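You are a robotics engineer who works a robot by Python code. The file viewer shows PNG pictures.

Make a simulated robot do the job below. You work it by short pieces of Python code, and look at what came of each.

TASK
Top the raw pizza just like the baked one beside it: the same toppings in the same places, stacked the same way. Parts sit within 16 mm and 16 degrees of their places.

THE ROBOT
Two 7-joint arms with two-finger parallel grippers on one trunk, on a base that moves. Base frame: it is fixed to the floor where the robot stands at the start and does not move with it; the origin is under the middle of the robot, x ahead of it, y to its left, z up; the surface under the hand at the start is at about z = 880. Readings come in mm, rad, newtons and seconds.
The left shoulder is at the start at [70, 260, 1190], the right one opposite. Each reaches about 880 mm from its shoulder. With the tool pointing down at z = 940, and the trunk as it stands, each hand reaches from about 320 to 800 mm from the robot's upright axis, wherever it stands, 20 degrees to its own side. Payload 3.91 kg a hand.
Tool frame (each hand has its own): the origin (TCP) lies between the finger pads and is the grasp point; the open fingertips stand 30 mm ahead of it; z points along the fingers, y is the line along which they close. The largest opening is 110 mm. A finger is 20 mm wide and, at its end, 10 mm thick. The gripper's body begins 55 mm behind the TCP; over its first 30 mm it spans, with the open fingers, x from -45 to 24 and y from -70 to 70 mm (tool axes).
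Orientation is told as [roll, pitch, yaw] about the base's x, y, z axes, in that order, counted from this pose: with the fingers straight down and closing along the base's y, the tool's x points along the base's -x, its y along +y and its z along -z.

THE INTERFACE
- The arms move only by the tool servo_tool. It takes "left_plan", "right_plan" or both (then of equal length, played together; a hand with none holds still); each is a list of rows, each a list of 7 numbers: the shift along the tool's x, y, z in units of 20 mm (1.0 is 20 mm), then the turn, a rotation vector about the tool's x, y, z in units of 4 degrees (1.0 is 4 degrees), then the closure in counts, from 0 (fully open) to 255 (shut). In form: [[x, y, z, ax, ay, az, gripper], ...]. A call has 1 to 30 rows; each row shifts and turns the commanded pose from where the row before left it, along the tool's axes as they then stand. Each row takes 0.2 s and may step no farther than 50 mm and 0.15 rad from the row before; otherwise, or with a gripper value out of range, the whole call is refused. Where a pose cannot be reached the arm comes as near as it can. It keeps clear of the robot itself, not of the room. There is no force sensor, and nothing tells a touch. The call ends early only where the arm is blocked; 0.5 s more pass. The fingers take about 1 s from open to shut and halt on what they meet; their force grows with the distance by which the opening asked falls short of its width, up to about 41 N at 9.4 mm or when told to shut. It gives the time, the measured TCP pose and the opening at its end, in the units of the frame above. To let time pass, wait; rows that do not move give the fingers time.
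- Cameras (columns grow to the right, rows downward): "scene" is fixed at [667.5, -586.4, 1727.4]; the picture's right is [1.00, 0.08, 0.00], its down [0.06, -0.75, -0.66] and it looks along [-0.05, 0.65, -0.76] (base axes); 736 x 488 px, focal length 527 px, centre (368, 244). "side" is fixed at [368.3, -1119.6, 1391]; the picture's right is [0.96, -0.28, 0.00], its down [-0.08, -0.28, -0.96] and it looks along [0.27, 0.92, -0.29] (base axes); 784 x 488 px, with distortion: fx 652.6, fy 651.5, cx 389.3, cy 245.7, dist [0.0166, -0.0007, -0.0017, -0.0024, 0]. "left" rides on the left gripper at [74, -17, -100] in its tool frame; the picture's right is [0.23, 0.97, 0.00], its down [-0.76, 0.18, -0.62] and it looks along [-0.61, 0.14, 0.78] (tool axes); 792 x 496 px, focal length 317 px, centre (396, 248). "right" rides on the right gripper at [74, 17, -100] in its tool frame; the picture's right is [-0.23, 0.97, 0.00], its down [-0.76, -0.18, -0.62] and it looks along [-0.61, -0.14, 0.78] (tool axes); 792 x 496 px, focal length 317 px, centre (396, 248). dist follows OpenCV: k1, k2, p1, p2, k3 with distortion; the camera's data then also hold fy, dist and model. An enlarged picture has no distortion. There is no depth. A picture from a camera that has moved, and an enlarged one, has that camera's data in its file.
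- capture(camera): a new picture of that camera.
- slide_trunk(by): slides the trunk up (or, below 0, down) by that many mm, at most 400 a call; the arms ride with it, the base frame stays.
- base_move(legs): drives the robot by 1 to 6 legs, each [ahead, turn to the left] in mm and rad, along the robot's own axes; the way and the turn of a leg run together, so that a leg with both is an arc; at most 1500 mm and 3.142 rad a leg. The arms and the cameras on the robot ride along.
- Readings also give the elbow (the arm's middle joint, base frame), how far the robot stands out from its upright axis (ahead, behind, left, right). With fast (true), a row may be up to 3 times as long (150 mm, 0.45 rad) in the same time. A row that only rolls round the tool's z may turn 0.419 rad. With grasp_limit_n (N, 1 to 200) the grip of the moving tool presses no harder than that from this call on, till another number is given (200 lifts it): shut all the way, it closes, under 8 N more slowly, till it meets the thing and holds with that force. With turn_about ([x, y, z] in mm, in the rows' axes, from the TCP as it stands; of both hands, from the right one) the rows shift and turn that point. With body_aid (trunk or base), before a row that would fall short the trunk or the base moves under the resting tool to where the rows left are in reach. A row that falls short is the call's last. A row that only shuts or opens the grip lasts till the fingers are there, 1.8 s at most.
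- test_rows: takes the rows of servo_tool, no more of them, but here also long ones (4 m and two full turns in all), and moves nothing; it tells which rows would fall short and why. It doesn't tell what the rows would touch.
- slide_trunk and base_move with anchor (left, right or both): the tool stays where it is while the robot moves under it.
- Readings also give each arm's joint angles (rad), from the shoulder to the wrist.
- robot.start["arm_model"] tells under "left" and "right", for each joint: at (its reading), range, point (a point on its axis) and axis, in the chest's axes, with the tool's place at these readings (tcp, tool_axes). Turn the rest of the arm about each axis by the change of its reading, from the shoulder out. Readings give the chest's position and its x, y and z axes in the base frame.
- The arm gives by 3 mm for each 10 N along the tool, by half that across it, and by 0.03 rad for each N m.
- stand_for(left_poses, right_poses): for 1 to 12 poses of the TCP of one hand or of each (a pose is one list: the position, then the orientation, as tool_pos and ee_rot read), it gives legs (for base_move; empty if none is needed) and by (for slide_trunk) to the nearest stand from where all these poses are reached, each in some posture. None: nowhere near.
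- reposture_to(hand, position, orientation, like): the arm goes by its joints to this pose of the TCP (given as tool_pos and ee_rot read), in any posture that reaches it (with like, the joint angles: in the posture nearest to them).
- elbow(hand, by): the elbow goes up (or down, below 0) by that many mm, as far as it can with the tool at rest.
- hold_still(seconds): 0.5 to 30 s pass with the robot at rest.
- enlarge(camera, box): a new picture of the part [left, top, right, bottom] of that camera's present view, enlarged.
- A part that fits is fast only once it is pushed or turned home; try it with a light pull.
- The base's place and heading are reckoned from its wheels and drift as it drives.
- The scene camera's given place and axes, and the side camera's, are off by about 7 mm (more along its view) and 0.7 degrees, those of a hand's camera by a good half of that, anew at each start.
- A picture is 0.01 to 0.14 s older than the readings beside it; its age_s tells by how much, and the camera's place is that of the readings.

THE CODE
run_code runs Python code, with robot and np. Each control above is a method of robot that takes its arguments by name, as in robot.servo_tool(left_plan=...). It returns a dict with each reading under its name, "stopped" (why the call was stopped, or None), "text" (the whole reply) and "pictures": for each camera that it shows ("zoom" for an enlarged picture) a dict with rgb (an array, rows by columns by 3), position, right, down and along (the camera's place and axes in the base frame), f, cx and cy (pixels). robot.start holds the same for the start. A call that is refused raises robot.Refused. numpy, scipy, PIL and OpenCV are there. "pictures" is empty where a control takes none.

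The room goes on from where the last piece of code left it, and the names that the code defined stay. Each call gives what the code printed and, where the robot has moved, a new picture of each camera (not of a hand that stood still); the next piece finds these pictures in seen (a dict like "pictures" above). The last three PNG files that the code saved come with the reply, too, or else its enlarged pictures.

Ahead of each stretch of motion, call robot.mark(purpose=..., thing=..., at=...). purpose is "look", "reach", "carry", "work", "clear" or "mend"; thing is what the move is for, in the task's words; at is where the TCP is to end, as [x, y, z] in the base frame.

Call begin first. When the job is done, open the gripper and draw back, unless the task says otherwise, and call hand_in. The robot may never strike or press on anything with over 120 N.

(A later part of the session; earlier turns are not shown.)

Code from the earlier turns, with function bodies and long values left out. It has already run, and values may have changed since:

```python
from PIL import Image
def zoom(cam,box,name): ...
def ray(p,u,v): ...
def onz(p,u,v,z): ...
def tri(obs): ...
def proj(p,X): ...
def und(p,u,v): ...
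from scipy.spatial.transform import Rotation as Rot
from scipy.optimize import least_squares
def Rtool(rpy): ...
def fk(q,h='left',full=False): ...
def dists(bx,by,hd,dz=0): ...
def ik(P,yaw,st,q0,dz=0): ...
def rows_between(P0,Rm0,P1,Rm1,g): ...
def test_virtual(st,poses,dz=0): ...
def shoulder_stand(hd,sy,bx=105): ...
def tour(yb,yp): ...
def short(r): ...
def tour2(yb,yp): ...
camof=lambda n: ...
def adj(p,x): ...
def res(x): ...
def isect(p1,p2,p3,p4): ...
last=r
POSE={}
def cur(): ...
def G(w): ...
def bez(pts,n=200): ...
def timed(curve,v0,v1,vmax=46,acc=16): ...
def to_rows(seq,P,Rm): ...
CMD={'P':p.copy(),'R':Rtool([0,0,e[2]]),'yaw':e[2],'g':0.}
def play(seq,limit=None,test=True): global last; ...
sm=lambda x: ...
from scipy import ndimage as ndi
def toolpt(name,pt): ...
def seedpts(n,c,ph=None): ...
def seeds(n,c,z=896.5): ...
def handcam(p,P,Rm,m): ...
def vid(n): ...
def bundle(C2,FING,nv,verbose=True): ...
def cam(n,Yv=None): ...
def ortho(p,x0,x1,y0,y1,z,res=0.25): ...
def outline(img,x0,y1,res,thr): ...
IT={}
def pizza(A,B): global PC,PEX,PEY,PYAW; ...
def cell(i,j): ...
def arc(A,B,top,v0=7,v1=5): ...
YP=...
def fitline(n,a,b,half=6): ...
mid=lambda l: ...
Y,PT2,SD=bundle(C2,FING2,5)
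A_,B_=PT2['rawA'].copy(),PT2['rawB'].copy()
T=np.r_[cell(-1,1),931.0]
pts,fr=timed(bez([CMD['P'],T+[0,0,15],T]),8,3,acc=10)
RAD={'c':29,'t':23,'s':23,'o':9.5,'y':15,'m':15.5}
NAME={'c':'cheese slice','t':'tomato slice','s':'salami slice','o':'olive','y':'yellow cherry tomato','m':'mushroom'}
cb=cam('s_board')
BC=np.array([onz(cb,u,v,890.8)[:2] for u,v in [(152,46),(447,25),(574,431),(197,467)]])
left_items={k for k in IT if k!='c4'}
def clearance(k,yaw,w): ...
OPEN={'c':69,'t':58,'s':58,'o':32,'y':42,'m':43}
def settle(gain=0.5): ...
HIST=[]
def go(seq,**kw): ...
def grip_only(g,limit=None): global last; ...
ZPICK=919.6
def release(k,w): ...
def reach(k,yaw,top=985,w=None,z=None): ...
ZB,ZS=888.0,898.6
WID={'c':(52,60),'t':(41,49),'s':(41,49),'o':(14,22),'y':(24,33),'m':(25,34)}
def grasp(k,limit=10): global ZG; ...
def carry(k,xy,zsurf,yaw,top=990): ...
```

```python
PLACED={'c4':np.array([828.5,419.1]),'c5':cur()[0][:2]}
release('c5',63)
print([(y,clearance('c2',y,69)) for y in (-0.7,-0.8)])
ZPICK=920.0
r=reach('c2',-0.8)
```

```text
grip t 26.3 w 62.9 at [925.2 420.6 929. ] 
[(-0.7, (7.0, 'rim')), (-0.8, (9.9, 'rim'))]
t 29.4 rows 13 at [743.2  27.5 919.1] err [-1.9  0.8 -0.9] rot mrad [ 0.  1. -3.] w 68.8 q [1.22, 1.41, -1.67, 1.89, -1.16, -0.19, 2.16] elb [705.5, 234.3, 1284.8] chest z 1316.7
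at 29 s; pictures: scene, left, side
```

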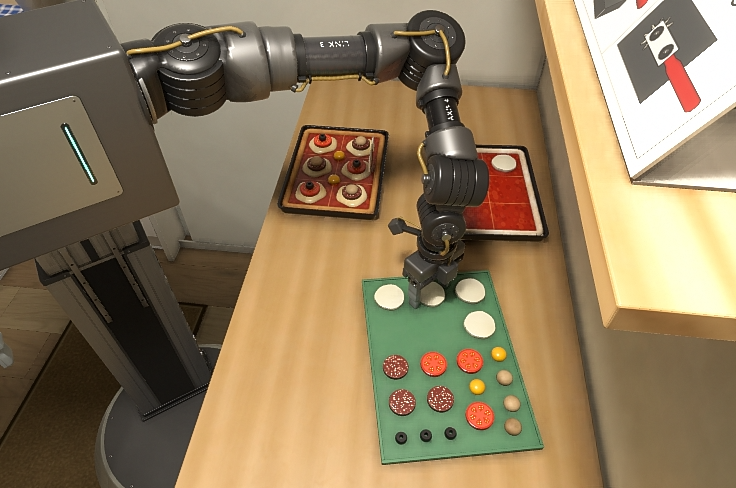

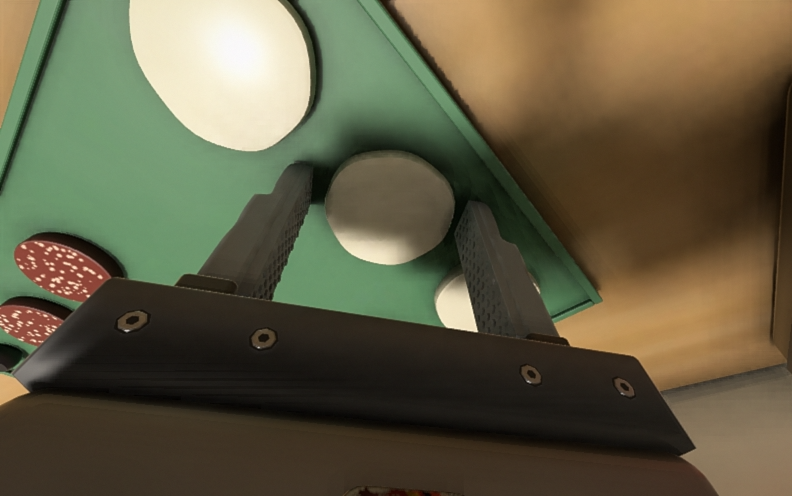

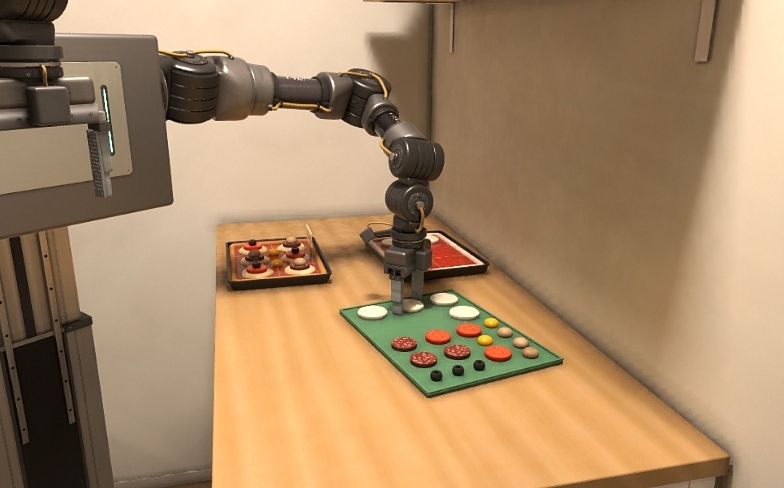

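```python
def chain():
    P,Rm=HIST[0][0][0].copy(),HIST[0][0][1].copy();out=[(P.copy(),Rm.copy(),*HIST[0][0][2:])]
    for (Pb,Rb,_,_),(pt,yw,_),(pm,em) in HIST:
        P=P+Rm@Rb.T@(np.array(pt)-Pb);Rm=Rm@Rb.T@Rtool([0,0,yw]);out.append((P.copy(),Rm.copy(),pm,em))
    return out
for P,Rm,pm,em in chain(): print('C',pm-P,1000*Rot.from_matrix(Rtool(em)@Rm.T).as_rotvec())
for (Pb,Rb,p0_,e0_),(pt,yw,_),(pm,em) in HIST:
    R0_=Rtool(e0_);P=p0_+R0_@Rb.T@(np.array(pt)-Pb);Rm=R0_@Rb.T@Rtool([0,0,yw]);print('M',pm-P,1000*Rot.from_matrix(Rtool(em)@Rm.T).as_rotvec())
```

```text
C [0.8 0.8 0.1] [ 1.1 -1.   0.5]
C [ 0.  -0.7 -1.2] [ 1.5 -1.3  4. ]
C [ 2.1  0.  -0.5] [-1.9 -2.3  3. ]
C [-0.5  0.2 -1.7] [ 0.6 -1.4 -0.5]
M [-1.  -1.5 -0.7] [ 0.4 -0.3  3.5]
M [3.7 0.3 0.1] [-2.6 -1.7 -1. ]
M [-3.4  0.8 -0.6] [ 1.2  2.4 -3.5]
at 29 s; pictures: none, as the robot has not moved
```

```python
def settle():
    ch=chain();c0=np.array([820,150,925.])
    def f(x):
        Rr=Rot.from_rotvec(x[3:]/1000);r=[]
        for P,Rm,pm,em in ch:
            r+=[Rr.apply(P-c0)+c0+x[:3]-pm,Rot.from_matrix(Rr.as_matrix()@Rm@Rtool(em).T).as_rotvec()*1000/2.5]
        return np.concatenate(r)
    x=least_squares(f,np.zeros(6)).x;Rr=Rot.from_rotvec(x[3:]/1000)
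    CMD['P']=Rr.apply(ch[-1][0]-c0)+c0+x[:3];CMD['R']=Rr.as_matrix()@ch[-1][1]
def held_offset(k):
    """item centre along the tool's forward axis, from the map"""
    y=CMD['yaw'];return float((IT[k]-cur()[0][:2])@[np.cos(y),np.sin(y)])
def put(k,xy,zsurf,yaw,wopen,top=990,limit=10):
    dx=held_offset(k);grasp(k,limit);ex=np.array([np.cos(yaw),np.sin(yaw)])
    err=carry(k,xy-0.8*dx*ex,zsurf,yaw,top)
    PLACED[k]=cur()[0][:2]+dx*ex;print(k,'placed at',PLACED[k],'aim',xy,'dz',round(err[2],1))
    if err[2]>1.8 or np.linalg.norm(err[:2])>5: raise RuntimeError('check before release')
    SNAP[k]=(last['pictures'],cur())
    release(k,wopen)
SNAP={}
put('c2',cell(1,0),ZS,-0.9,64)
print([(y,clearance('c1',y,68)) for y in (-0.5,-0.55,-0.62)])
r=reach('c1',-0.58,w=68)
Image.fromarray(SNAP['c2'][0]['left']['rgb']).save('a.png')
```

```text
grip t 30.6 w 56.4 at [743.4  27.  919.3] 
t 33.7 rows 12 at [923.7 335.4 929.2] err [-0.8  0.9 -0.9] rot mrad [-4.  4.  1.] w 56.4 q [1.09, 1.45, -1.88, 0.59, -1.01, 0.59, 0.95] elb [698.0, 255.1, 1271.4] chest z 1314.5 
c2 placed at [924.9 333.9] aim [925.5 333.3] dz -0.9
grip t 34.2 w 64.7 at [922.9 335.8 929.2] 
[(-0.5, (2.7, 'rim')), (-0.55, (3.7, 'rim')), (-0.62, (5.3, 'rim'))]
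t 37.2 rows 13 at [665.2  13.  920.3] err [-1.1 -0.5  0.3] rot mrad [ 0.  4. -5.] w 68.3 q [1.24, 1.37, -1.74, 2.15, -1.19, -0.32, 2.67] elb [713.1, 222.5, 1277.9] chest z 1316.7 
Traceback (most recent call last):
  File "code31", line 25, in <module>
    Image.fromarray(SNAP['c2'][0]['left']['rgb']).save('a.png')
                    ~~~~~~~~~~~~~^^^^^^^^
KeyError: 'left'
at 37 s; pictures: scene, left, side
```

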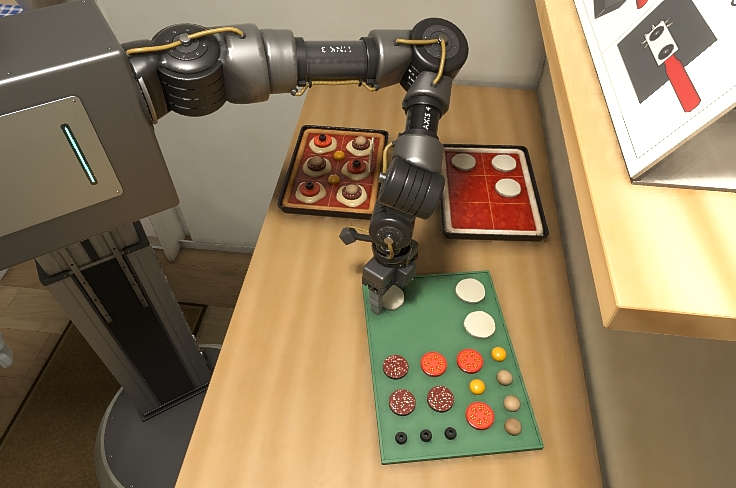

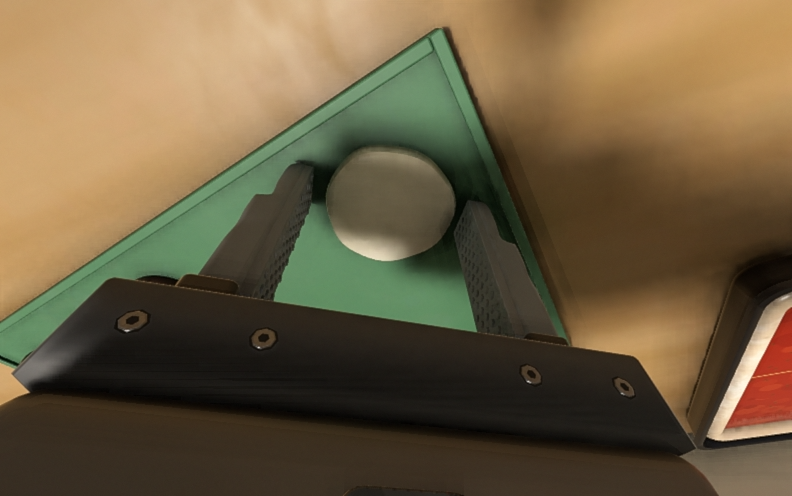

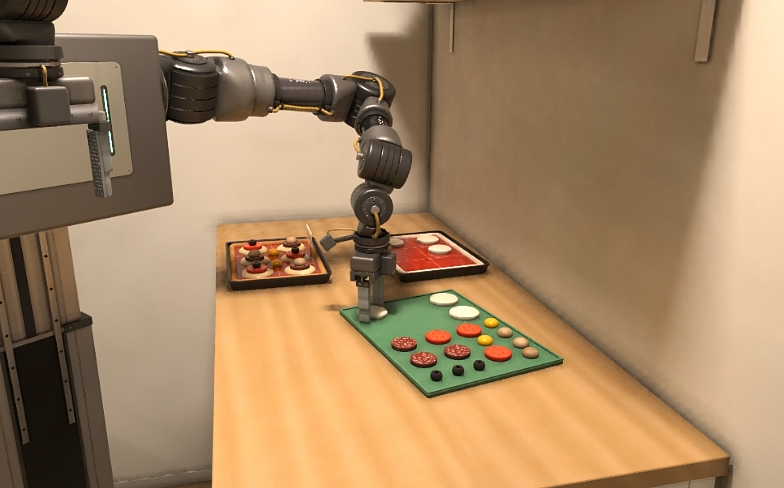

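```python
def snap(k):
    SNAP[k]=(robot.capture(camera='left')['pictures']['left'],cur());Image.fromarray(SNAP[k][0]['rgb']).save('a.png')
put('c1',cell(-1,0),ZS,-0.72,65);snap('c1')
r=reach('c6',-0.6,w=68)
```

```text
grip t 38.6 w 57.0 at [665.   12.7 920.5] 
t 41.5 rows 12 at [828.6 330.3 932. ] err [-0.5 -0.3  0.7] rot mrad [-4. -1.  3.] w 57.0 q [1.19, 1.81, -1.88, 1.34, -0.92, 0.23, 1.4] elb [629.9, 359.7, 1326.8] chest z 1312.5 
c1 placed at [829.1 329.9] aim [829.5 330.2] dz 0.7
grip t 42.1 w 64.8 at [828.8 330.4 931.9] 
t 45.0 rows 12 at [837.1 -37.5 919.8] err [ 0.2 -0.6 -0.2] rot mrad [ 2.  0. -1.] w 68.1 q [1.26, 1.18, -1.59, 1.39, -1.25, -0.06, 2.13] elb [728.0, 155.6, 1264.7] chest z 1315.4
at 45 s; pictures: scene, left, side, a.png
```

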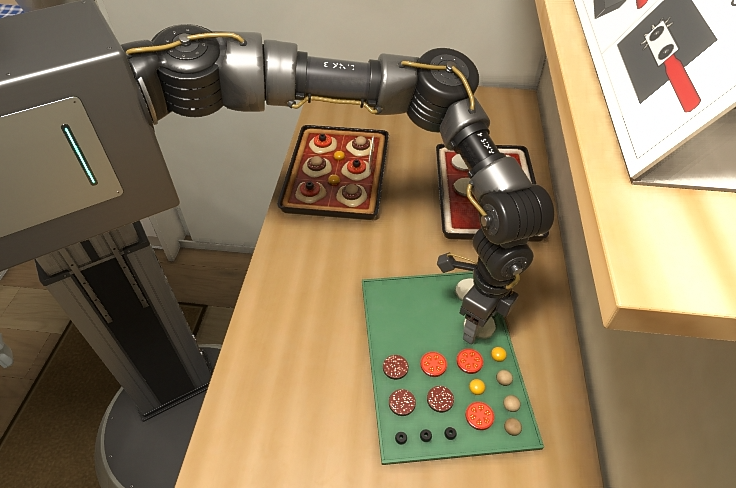

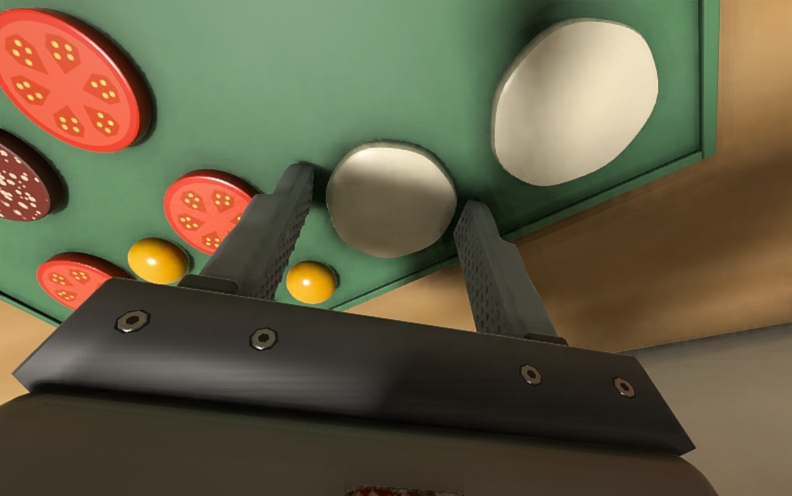

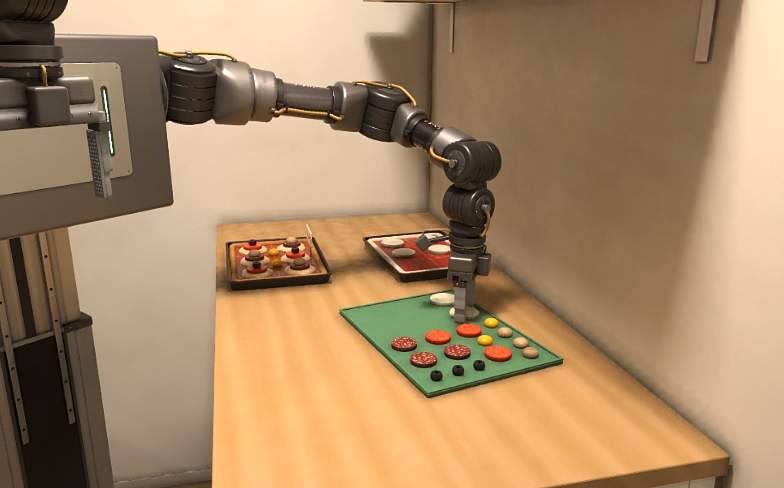

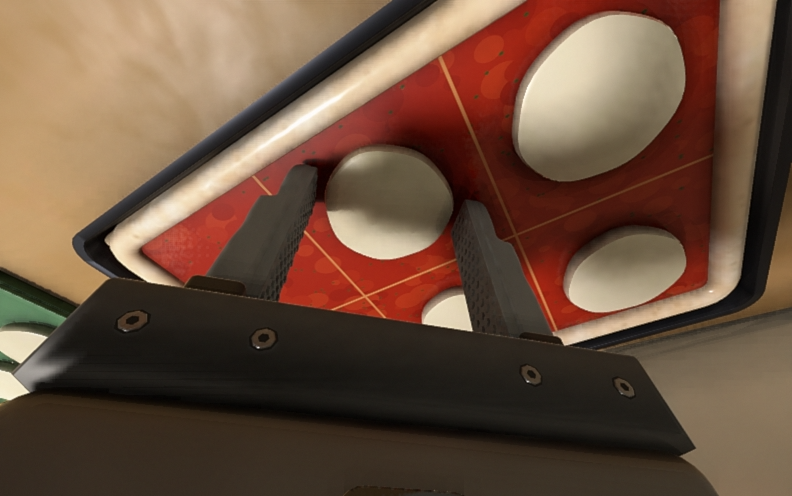

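```python
put('c6',cell(1,-1),ZS,-0.74,64,top=980);snap('c6')
r=reach('c3',-0.6,w=68,top=975)
```

```text
grip t 46.3 w 57.1 at [837.6 -37.1 919.6] 
t 48.8 rows 10 at [928.9 244.4 930.2] err [ 0.4 -1.3 -0.2] rot mrad [-5. -1.  0.] w 57.1 q [1.11, 1.43, -1.64, 0.79, -1.14, 0.32, 1.22] elb [700.8, 248.7, 1274.5] chest z 1315.4 
c6 placed at [928.5 244.7] aim [928.2 246. ] dz -0.2
grip t 49.3 w 64.1 at [929.2 244.6 929.8] 
t 51.6 rows 9 at [826.1  39.5 918.8] err [ 2.1 -0.5 -1.2] rot mrad [1. 1. 1.] w 68.1 q [1.19, 1.37, -1.58, 1.54, -1.18, -0.07, 2.09] elb [714.3, 221.4, 1277.3] chest z 1315.8
at 52 s; pictures: scene, left, side, a.png
```

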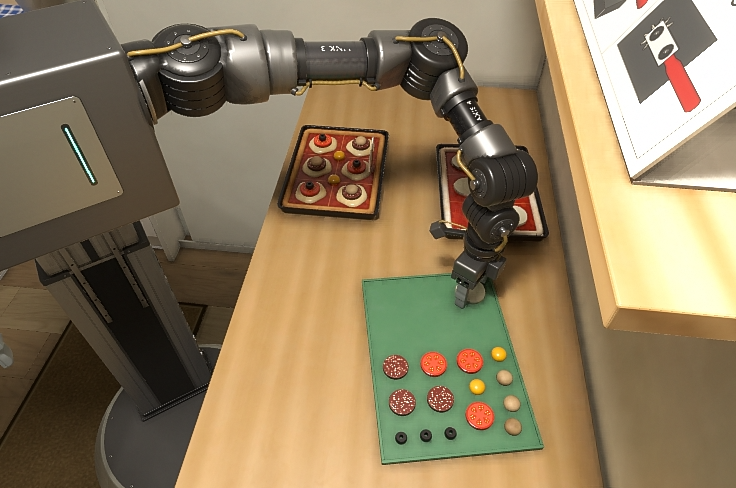

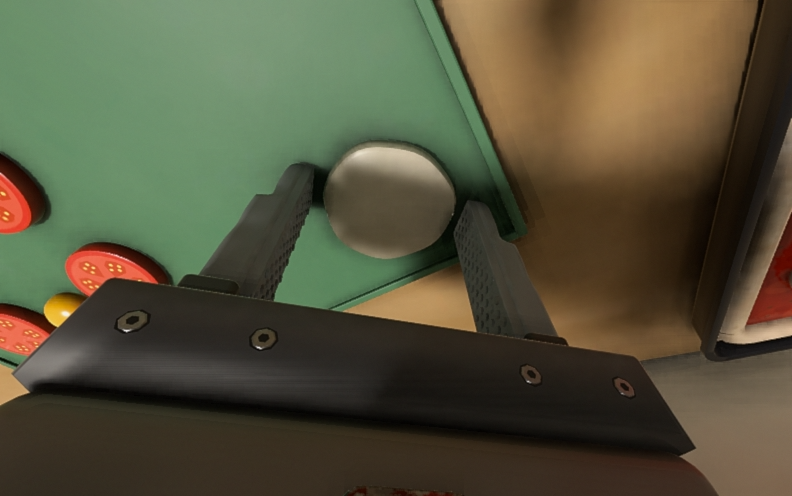

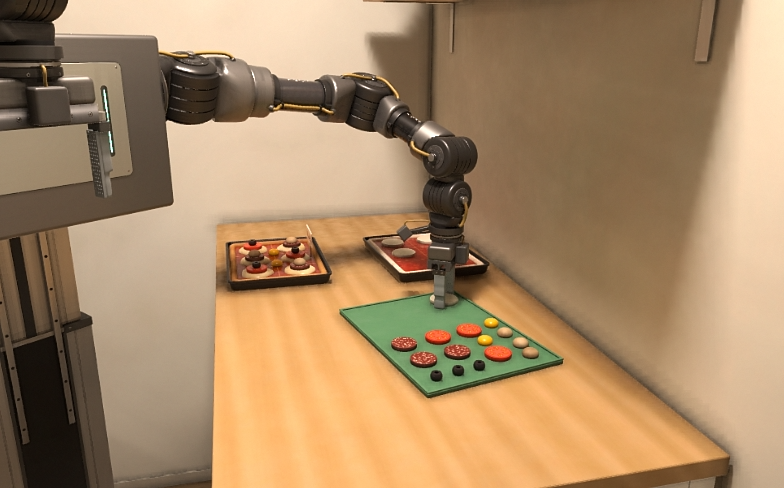

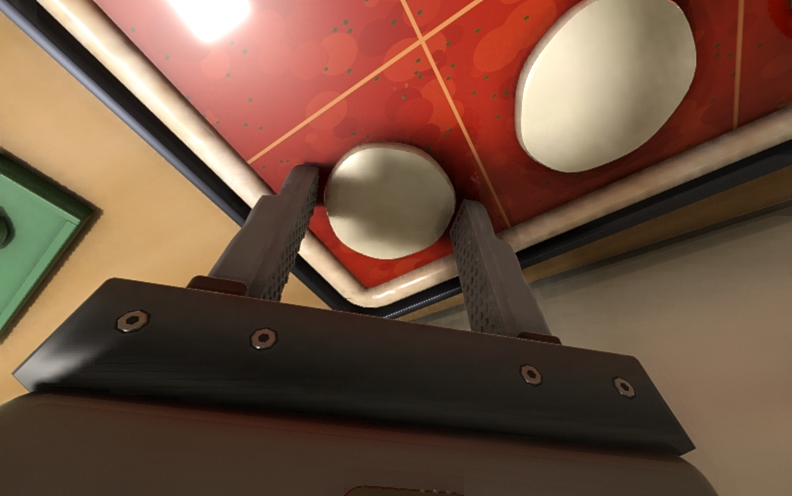

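```python
def phase(p,c,z,r0=9,r1=19):
    o=ortho(p,c[0]-25,c[0]+25,c[1]-25,c[1]+25,z,.2).astype(float)
    s=(np.minimum(o[...,0],o[...,1])-o[...,2]);yy,xx=np.mgrid[:s.shape[0],:s.shape[1]];dx=xx*.2-25;dy=25-yy*.2;rr=np.hypot(dx,dy)
    m=(rr>r0)&(rr<r1);w=np.clip(s-(np.median(s[m])+.45*(s[m].max()-np.median(s[m]))),0,None)*m
    return np.degrees(np.angle((w*np.exp(6j*np.arctan2(dy,dx))).sum())/6),o.astype(np.uint8)
ims=[]
for n,k in (('l_bk1','bo_mid'),('l_bk1','bo_far'),('s_bk1','bo_near')):
    ph,o=phase(cam(n),PT2[k],PT2[k][2]-12);print(k,round(ph,1));ims.append(o[:250,:250])
ph,o=phase(cam('s_b2'),IT['t1'],896.5);print('t1',ph);ims.append(o[:250,:250])
ims2=[ortho(cam(n),c[0]-25,c[0]+25,c[1]-25,c[1]+25,z,.2)[:250,:250] for n,c,z in (('l_bk1',PT2['bm_near'],PT2['bm_near'][2]-6),('l_bk1',PT2['bm_far'],PT2['bm_far'][2]-6),('s_b2',IT['s1'],896.3),('s_b2',IT['s2'],896.3))]
Image.fromarray(np.vstack([np.hstack(ims),np.hstack(ims2)])).save('a.png')
save=set(left_items);left_items.discard('c3')
for k in ('s1','t1','s2','s3','t2','t3'):
    print(k,[(y,clearance(k,y,57)) for y in (-0.3,-0.45,-0.62,-0.8,-1.0,-1.2,-1.4)]);left_items.discard(k)
for k in ('y1','y2','m1','m2','m3','o3','o2','o1'):
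    print(k,[(y,clearance(k,y,OPEN[k[0]])) for y in (-0.3,-0.45,-0.62,-0.8,-1.0,-1.2,-1.4)]);left_items.discard(k)
left_items|=save
```

```text
bo_mid 28.0
bo_far 28.1
bo_near 27.5
t1 10.562044979852285
s1 [(-0.3, (5.1, 's2')), (-0.45, (6.8, 'rim')), (-0.62, (2.8, 'rim')), (-0.8, (-0.2, 'rim')), (-1.0, (-2.2, 'rim')), (-1.2, (-2.6, 'rim')), (-1.4, (-1.3, 'rim'))]
t1 [(-0.3, (4.0, 's3')), (-0.45, (7.8, 's3')), (-0.62, (12.9, 't2')), (-0.8, (6.8, 't2')), (-1.0, (2.2, 't2')), (-1.2, (1.2, 't2')), (-1.4, (2.4, 't2'))]
s2 [(-0.3, (9.8, 'o1')), (-0.45, (9.0, 'rim')), (-0.62, (5.0, 'rim')), (-0.8, (1.9, 'rim')), (-1.0, (-0.0, 'rim')), (-1.2, (-0.4, 'rim')), (-1.4, (0.9, 'rim'))]
s3 [(-0.3, (14.0, 'o3')), (-0.45, (19.0, 'o3')), (-0.62, (16.4, 'y2')), (-0.8, (13.1, 'y2')), (-1.0, (13.0, 'y2')), (-1.2, (13.8, 'y2')), (-1.4, (8.0, 't3'))]
t2 [(-0.3, (-1.3, 'y2')), (-0.45, (4.4, 'y2')), (-0.62, (7.5, 'y1')), (-0.8, (1.8, 'y1')), (-1.0, (-0.7, 'y1')), (-1.2, (0.6, 'y1')), (-1.4, (-0.0, 'y1'))]
t3 [(-0.3, (-4.3, 'y2')), (-0.45, (-0.9, 'y2')), (-0.62, (5.2, 'y2')), (-0.8, (4.8, 'm2')), (-1.0, (5.2, 'm2')), (-1.2, (5.6, 'm2')), (-1.4, (0.7, 'm3'))]
y1 [(-0.3, (-2.8, 'm1')), (-0.45, (-1.2, 'rim')), (-0.62, (-4.2, 'rim')), (-0.8, (-6.4, 'rim')), (-1.0, (-7.6, 'rim')), (-1.2, (-7.5, 'rim')), (-1.4, (-6.1, 'rim'))]
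y2 [(-0.3, (14.2, 'm1')), (-0.45, (9.8, 'm1')), (-0.62, (5.8, 'm1')), (-0.8, (3.6, 'm1')), (-1.0, (4.5, 'm1')), (-1.2, (5.2, 'm1')), (-1.4, (3.8, 'm1'))]
m1 [(-0.3, (-1.3, 'm2')), (-0.45, (0.3, 'rim')), (-0.62, (-2.7, 'rim')), (-0.8, (-5.0, 'rim')), (-1.0, (-6.3, 'rim')), (-1.2, (-6.2, 'rim')), (-1.4, (-4.8, 'rim'))]
m2 [(-0.3, (-9.0, 'm3')), (-0.45, (-8.8, 'm3')), (-0.62, (-4.6, 'm3')), (-0.8, (-4.9, 'rim')), (-1.0, (-6.1, 'rim')), (-1.2, (-6.1, 'rim')), (-1.4, (-4.6, 'rim'))]
m3 [(-0.3, (-4.7, 'rim')), (-0.45, (-3.5, 'rim')), (-0.62, (-1.3, 'rim')), (-0.8, (2.0, 'rim')), (-1.0, (3.0, 'rim')), (-1.2, (3.1, 'rim')), (-1.4, (4.5, 'rim'))]
o3 [(-0.3, (-1.3, 'rim')), (-0.45, (-0.5, 'rim')), (-0.62, (1.1, 'rim')), (-0.8, (3.6, 'rim')), (-1.0, (1.8, 'o2')), (-1.2, (2.9, 'o2')), (-1.4, (3.7, 'o2'))]
o2 [(-0.3, (-1.3, 'rim')), (-0.45, (-0.5, 'rim')), (-0.62, (1.1, 'rim')), (-0.8, (3.6, 'rim')), (-1.0, (1.3, 'o1')), (-1.2, (2.4, 'o1')), (-1.4, (3.2, 'o1'))]
o1 [(-0.3, (-1.3, 'rim')), (-0.45, (-0.5, 'rim')), (-0.62, (1.1, 'rim')), (-0.8, (2.7, 'rim')), (-1.0, (1.9, 'rim')), (-1.2, (2.3, 'rim')), (-1.4, (3.8, 'rim'))]
at 52 s; pictures: a.png
```

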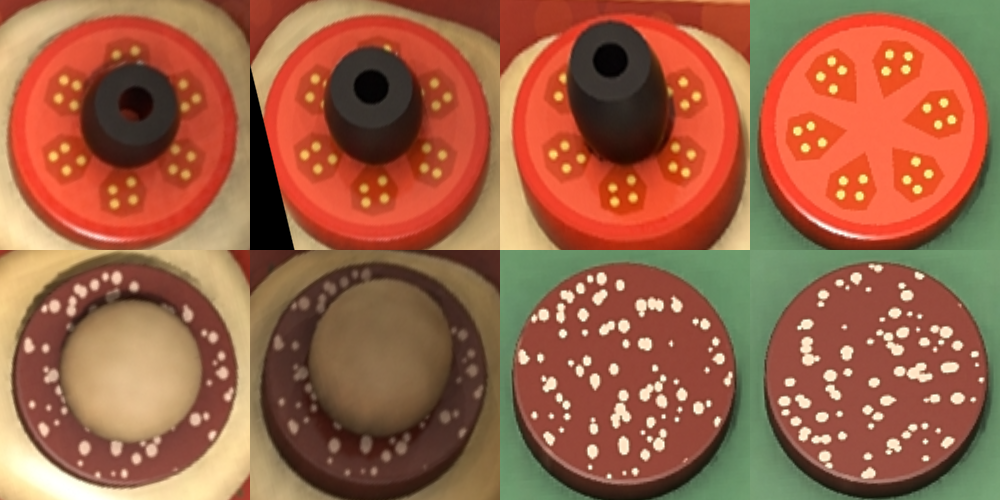

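```python
def polar(p,c,z,r0=15.5,r1=21.5):
    o=ortho(p,c[0]-30,c[0]+30,c[1]-30,c[1]+30,z,.2).astype(float)[...,1]
    a=np.radians(np.arange(360));rr=np.arange(r0,r1,.4)[:,None]
    v=ndi.map_coordinates(ndi.gaussian_filter(o,2.5),[150-rr*np.sin(a)/.2,150+rr*np.cos(a)/.2],order=1)
    v=v-ndi.gaussian_filter1d(v,8,axis=1,mode='wrap');return (v-v.mean())/v.std()
def rotfit(pa,ca,za,pb,cb_,zb,r0,r1,rng=2):
    A=polar(pa,ca,za,r0,r1);best=[]
    for dx in np.arange(-rng,rng+.1,.5):
        for dy in np.arange(-rng,rng+.1,.5):
            B=polar(pb,np.array(cb_[:2])+[dx,dy],zb,r0,r1)
            cc=np.fft.irfft((np.fft.rfft(B,axis=1)*np.conj(np.fft.rfft(A,axis=1))).sum(0),360)/A.size;best.append((round(cc.max(),2),int(cc.argmax()),dx,dy))
    return max(best)
for k,n in (('s1','s_b2'),('s2','s_b2'),('s3','s_b2')):
    print(k,'to baked',rotfit(cam(n),IT[k],896.3,cam('l_bk1'),PT2['bm_near'],PT2['bm_near'][2]-6.5,16,20.5),'to s1',rotfit(cam(n),IT[k],896.3,cam('s_b2'),IT['s1'],896.3,5,20.5,1))
```

```text
s1 to baked (np.float64(0.95), 352, np.float64(0.5), np.float64(-0.5)) to s1 (np.float64(1.0), 0, np.float64(0.0), np.float64(0.0))
s2 to baked (np.float64(0.94), 258, np.float64(-0.5), np.float64(0.5)) to s1 (np.float64(0.99), 266, np.float64(-1.0), np.float64(1.0))
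s3 to baked (np.float64(0.96), 258, np.float64(-0.5), np.float64(0.5)) to s1 (np.float64(1.0), 266, np.float64(-1.0), np.float64(0.5))
at 52 s; pictures: none, as the robot has not moved
```

```python
RAD.update(o=10.5,y=14.3,m=15.3);OPEN.update(s=56,t=56)
put('c3',cell(-1,-1),ZS,-0.74,64,top=975);snap('c3')
r=reach('s1',-0.52,top=980)
```

```text
grip t 52.7 w 57.1 at [826.1  40.6 919.1] 
t 54.8 rows 8 at [833.4 241.6 929.3] err [-0.1 -0.3 -0.6] rot mrad [-1. -3. -2.] w 57.0 q [1.14, 1.72, -1.72, 1.47, -0.99, 0.12, 1.57] elb [653.1, 331.8, 1319.7] chest z 1312.6 
c3 placed at [831.9 243. ] aim [832.3 243. ] dz -0.6
grip t 55.6 w 64.2 at [833.7 241.9 928.9] 
t 58.5 rows 12 at [ 684.  -136.1  919. ] err [ 0.2 -0.8 -1. ] rot mrad [1. 1. 3.] w 55.6 q [1.37, 0.98, -1.75, 1.85, -1.26, -0.2, 2.85] elb [732.1, 76.7, 1261.1] chest z 1313.3
at 59 s; pictures: scene, left, side, a.png
```

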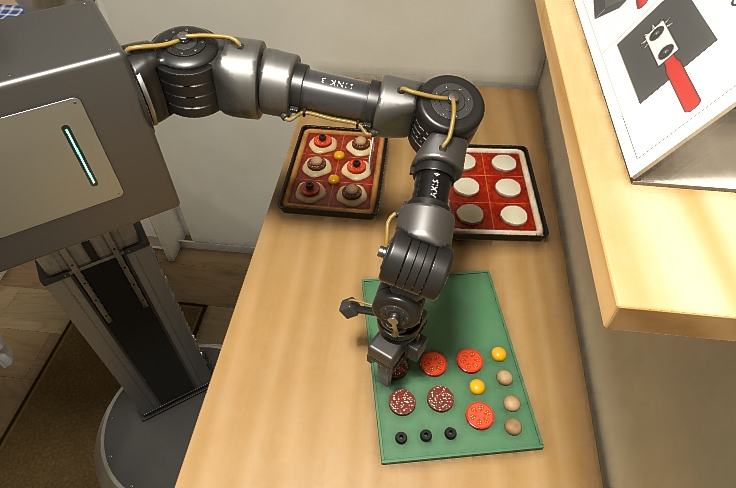

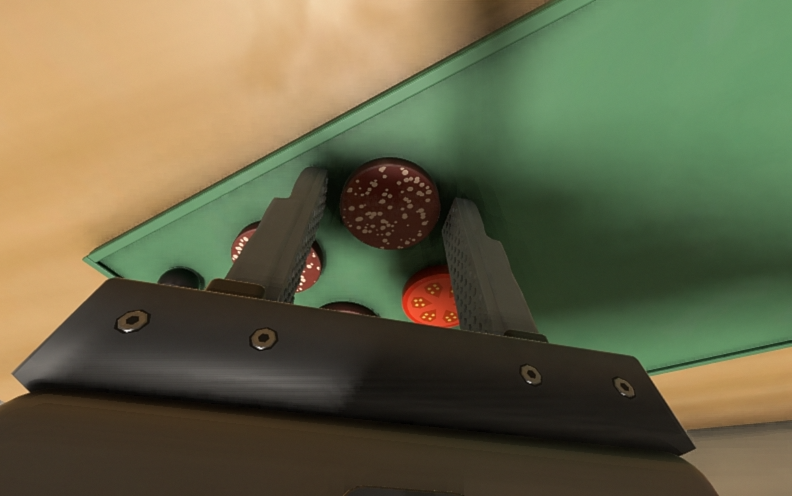

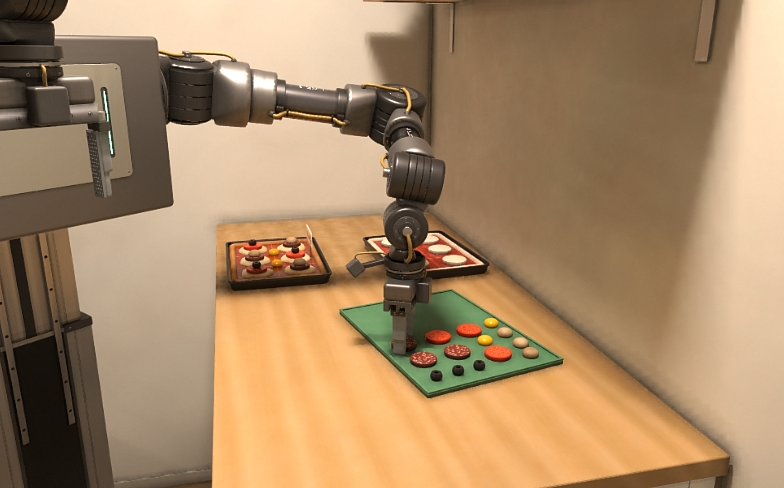

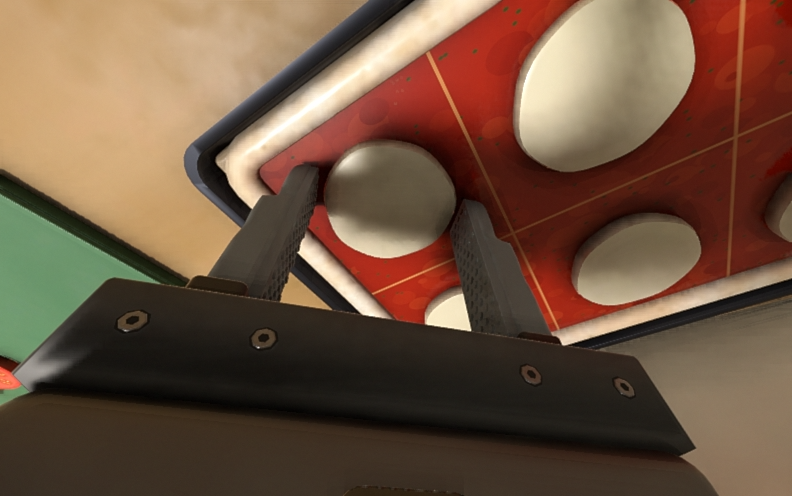

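```python
ZC=907.2
k='s1';yaw=-0.6;xy=(cell(1,1)+PLACED['c5'])/2
dx=held_offset(k);grasp(k);ex=np.array([np.cos(yaw),np.sin(yaw)])
err=carry(k,xy-0.8*dx*ex,ZC,yaw,995);PLACED[k]=cur()[0][:2]+dx*ex;print(PLACED[k],xy,err)
zoom('side',[385,215,465,265],'d7_a');POSE['d7_a']=cur()
zoom('scene',[425,135,560,245],'s7_a')
```

```text
grip t 59.9 w 43.7 at [ 684.9 -134.8  920.7] 
t 63.8 rows 17 at [927.6 421.2 939.8] err [ 3.1  0.9 -0.3] rot mrad [ 1.  3. -2.] w 43.4 q [0.69, 1.38, -2.05, 0.28, -0.48, 1.09, 1.58] elb [683.2, 263.7, 1233.4] chest z 1317.4 
[927.1 421.5] [924.1 420.6] [ 3.1  0.9 -0.3]
d7_a (488, 784, 3) {'position': array([  368.3, -1119.6,  1391. ]), 'right': array([ 1. , -0.3,  0. ]), 'down': array([-0.1, -0.3, -1. ]), 'along': array([ 0.3,  0.9, -0.3]), 'f': 6367.4, 'cx': 43.4, 'cy': 299.6, 'age_s': 0.023}
s7_a (488, 736, 3) {'position': array([ 667.5, -586.4, 1727.4]), 'right': array([1. , 0.1, 0. ]), 'down': array([ 0.1, -0.8, -0.7]), 'along': array([-0. ,  0.7, -0.8]), 'f': 2336.9, 'cx': -184.3, 'cy': 483.6, 'age_s': 0.02}
at 64 s; pictures: scene, left, side, d7_a.png, s7_a.png
```

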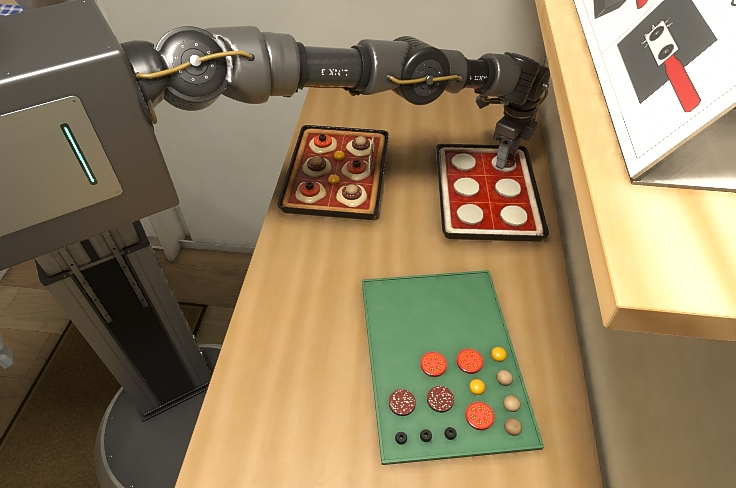

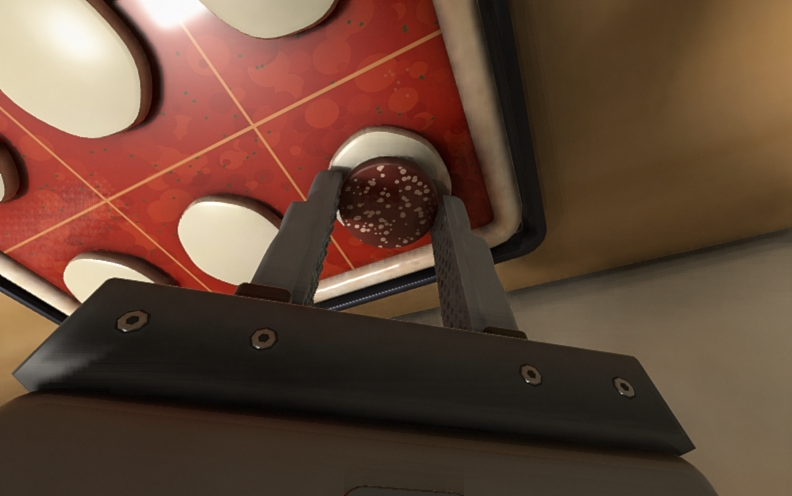

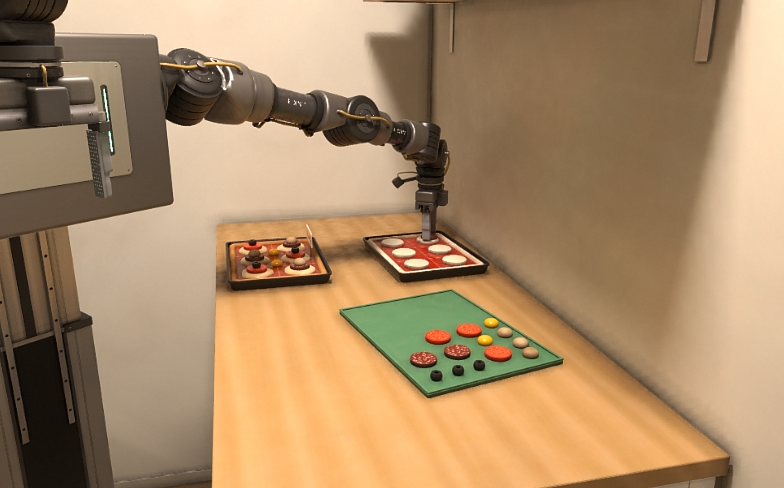

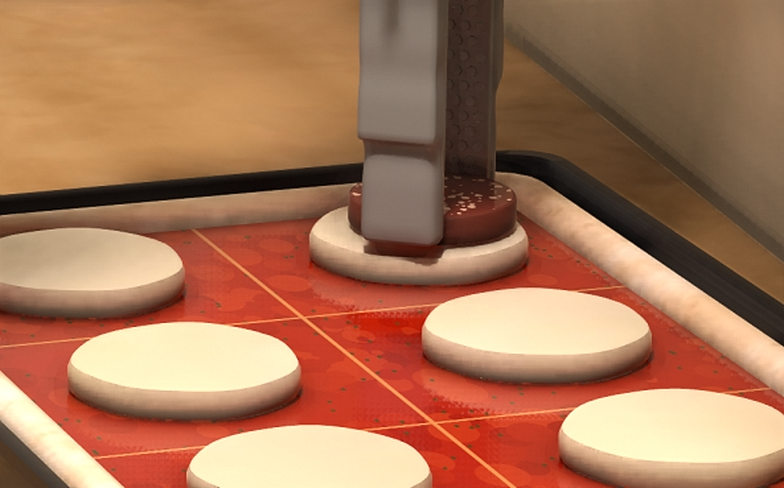

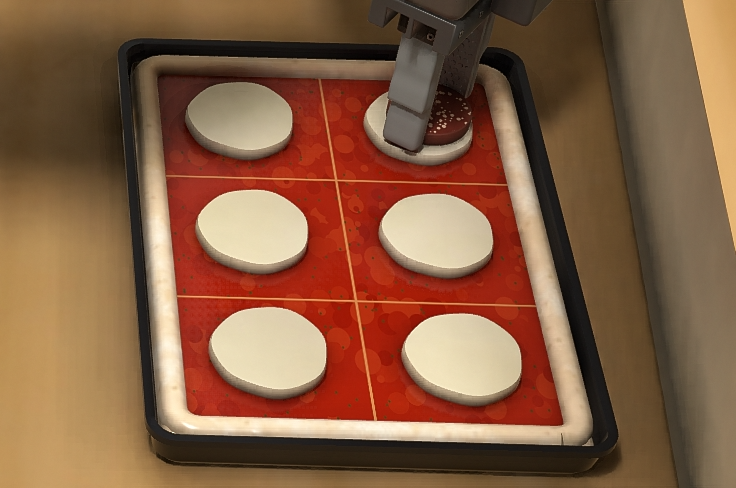

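```python
cs=cam('s7_a');print('crossings',onz(cs,336.5,180.5,898.4),onz(cs,355.5,301,898.4),PT2['rawA'],PT2['rawB'])
o=ortho(cs,780,980,190,470,906.8,.33)
CELLS={'c4':(-1,1),'c5':(1,1),'c1':(-1,0),'c2':(1,0),'c3':(-1,-1),'c6':(1,-1)}
m=(o[...,2].astype(float)>0.72*o[...,0])&(o[...,0]>165);mm=np.dstack([m*255]*3)
for c,pl,A in outline(mm,780,470,.33,100):
    k=min(CELLS,key=lambda k:np.linalg.norm(cell(*CELLS[k])-c));print(k,c,'off aim',c-cell(*CELLS[k]),'vs reading',c-PLACED[k],round(2*np.sqrt(A/np.pi),1))
ZPICK=920.4
release('s1',53)
r=reach('t1',-0.62,top=990)
```

```text
crossings [875.8 377.6 898.4] [878.8 286.  898.4] [876.  377.4 898.4] [878.9 286.1 898.2]
c2 [922.7 332.4] off aim [-2.7 -0.8] vs reading [-2.2 -1.5] 57.1
c1 [828.3 328.8] off aim [-1.2 -1.5] vs reading [-0.8 -1.1] 56.4
c6 [927. 244.] off aim [-1.2 -2.1] vs reading [-1.5 -0.8] 56.4
c3 [831.8 241. ] off aim [-0.4 -2. ] vs reading [-0.1 -2. ] 56.4
grip t 64.4 w 52.6 at [925.2 420.1 939.2] 
t 68.0 rows 16 at [ 750.  -126.5  918.5] err [-0.4 -2.  -1.9] rot mrad [-1.  5.  4.] w 55.5 q [1.35, 1.02, -1.7, 1.62, -1.26, -0.13, 2.5] elb [733.5, 94.4, 1259.7] chest z 1315.9
at 68 s; pictures: scene, left, side
```

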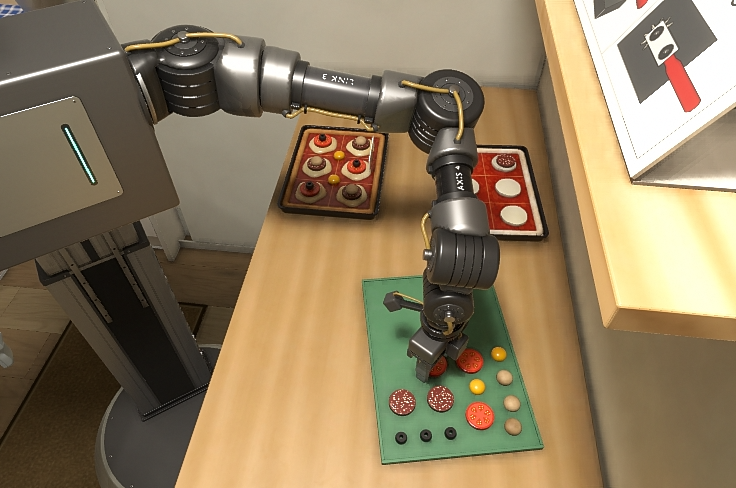

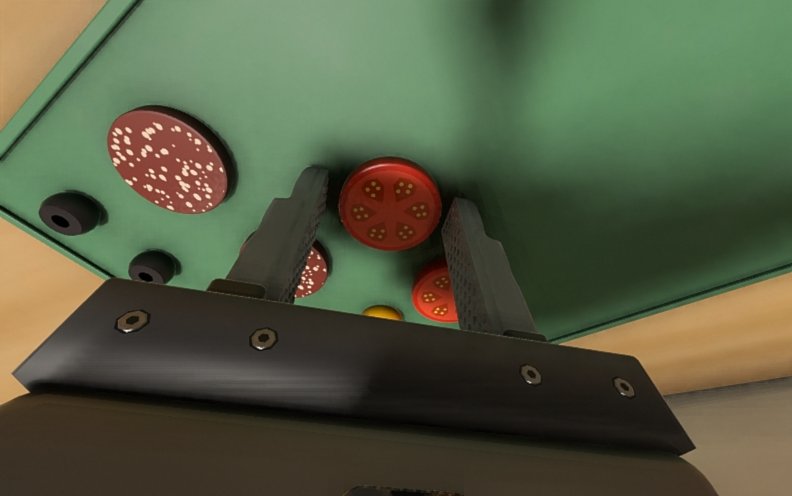

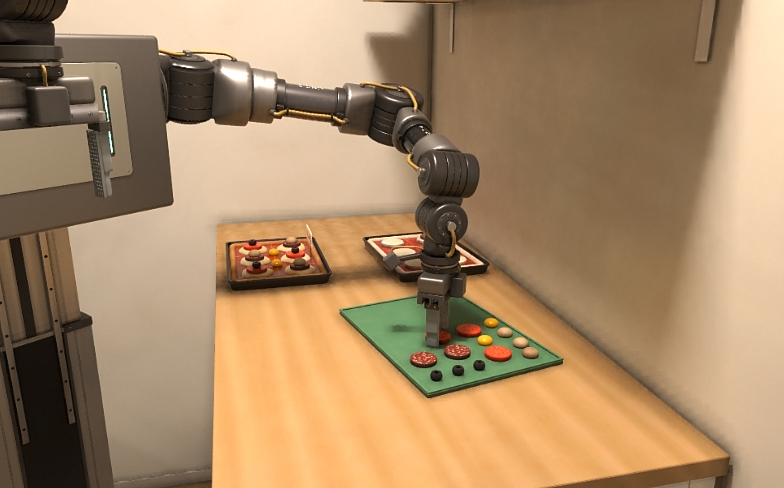

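```python
def grasp(k,limit=10):
    global ZG
    z0=cur()[0][2];w=grip_only(255,limit);ZG=(z0+cur()[0][2]+CMD['P'][2]-0.6)/3
    if not WID[k[0]][0]<w<WID[k[0]][1]: raise RuntimeError('unexpected width %s'%w)
    left_items.discard(k);return w
WID.update(o=(16,24))
put('t1',cell(-1,1)+[0.5,0.3],ZC,-0.243,53,top=995);snap('t1')
r=reach('s3',-0.62,top=992)
```

```text
grip t 69.2 w 45.2 at [ 752.3 -124.6  919.2] 
t 72.8 rows 16 at [827.  419.6 938.4] err [-0.9  2.  -0.2] rot mrad [-4.  1. -3.] w 45.2 q [1.19, 1.83, -2.02, 1.1, -0.84, 0.43, 1.7] elb [622.1, 365.5, 1324.8] chest z 1313.1 
t1 placed at [826.1 419.8] aim [827.2 417.8] dz -0.2
grip t 73.4 w 53.0 at [829.3 418.5 937.8] 
t 77.2 rows 17 at [ 760.8 -188.2  920.3] err [-0.5  0.9 -0.1] rot mrad [-2.  0.  2.] w 56.2 q [1.41, 0.85, -1.78, 1.42, -1.23, -0.06, 2.48] elb [728.2, 24.7, 1270.4] chest z 1319.4
at 77 s; pictures: scene, left, side, a.png
```

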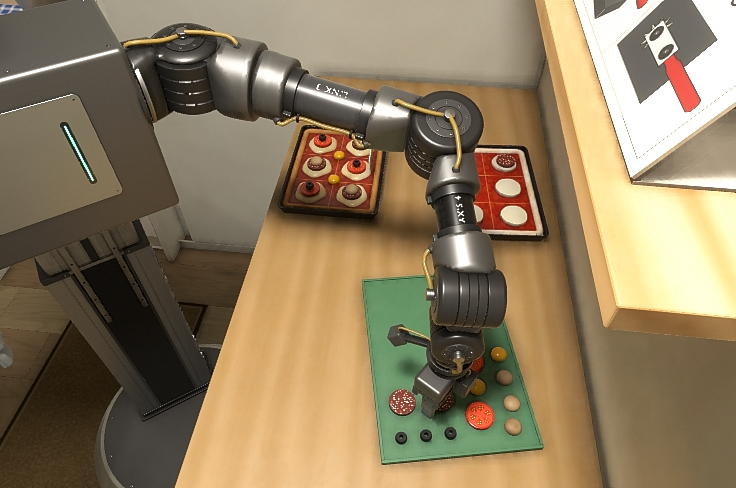

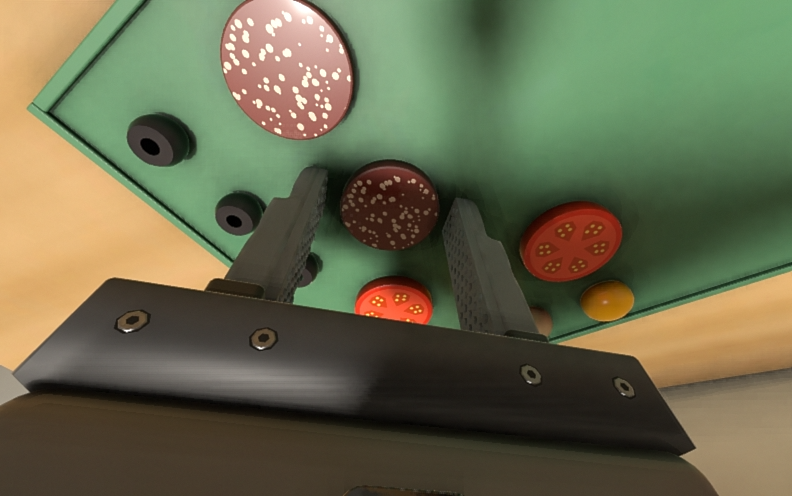

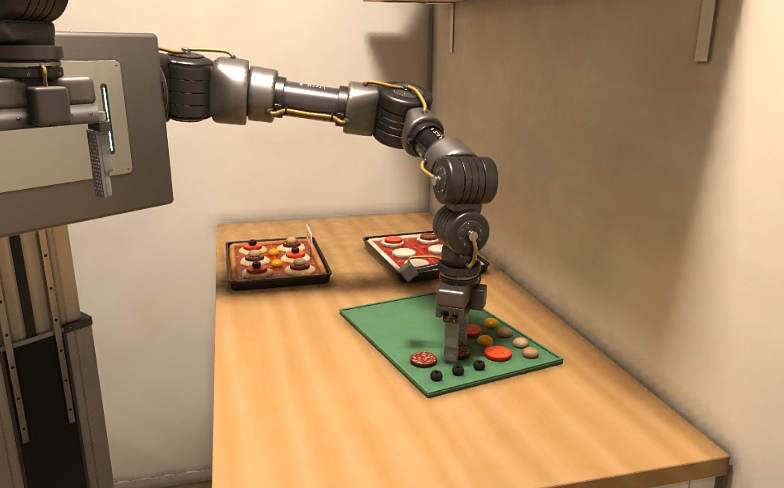

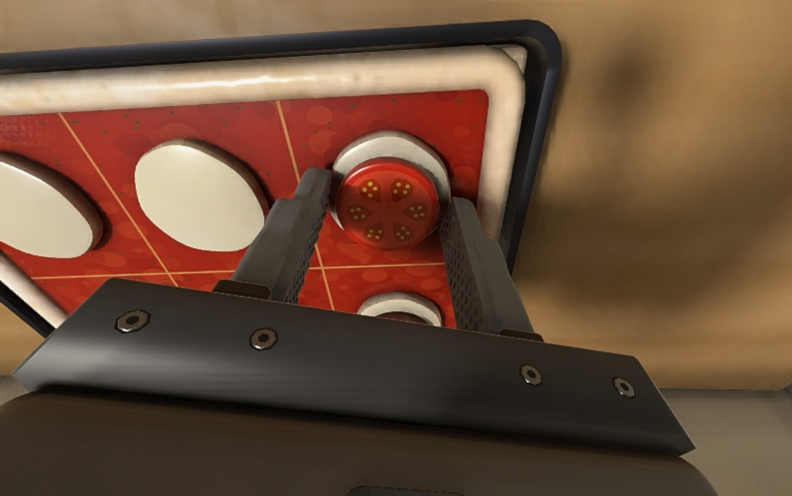

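```python
VIEW={'s3':(seen['left'],cur())}
put('s3',cell(-1,0)+[-0.3,-0.3],ZC,-0.6,52,top=992);snap('s3')
r=reach('t2',-0.6,top=988,w=55)
```

```text
grip t 78.4 w 44.1 at [ 760.6 -188.5  920.7] 
t 81.9 rows 15 at [827.9 331.  940.7] err [-0.7  0.6  1. ] rot mrad [-5. -4.  0.] w 43.8 q [1.34, 1.83, -1.92, 1.33, -1.02, 0.19, 1.46] elb [621.0, 366.7, 1317.4] chest z 1313.3 
s3 placed at [828.7 330.5] aim [829.2 329.9] dz 1.0
grip t 82.5 w 51.8 at [828.6 331.2 938.8] 
t 85.5 rows 13 at [ 816.5 -113.   920.2] err [ 2.1  0.7 -0.2] rot mrad [ 0. -2. -1.] w 54.7 q [1.39, 1.02, -1.75, 1.38, -1.22, -0.03, 2.29] elb [731.8, 93.8, 1266.8] chest z 1314.0
at 86 s; pictures: scene, left, side, a.png
```

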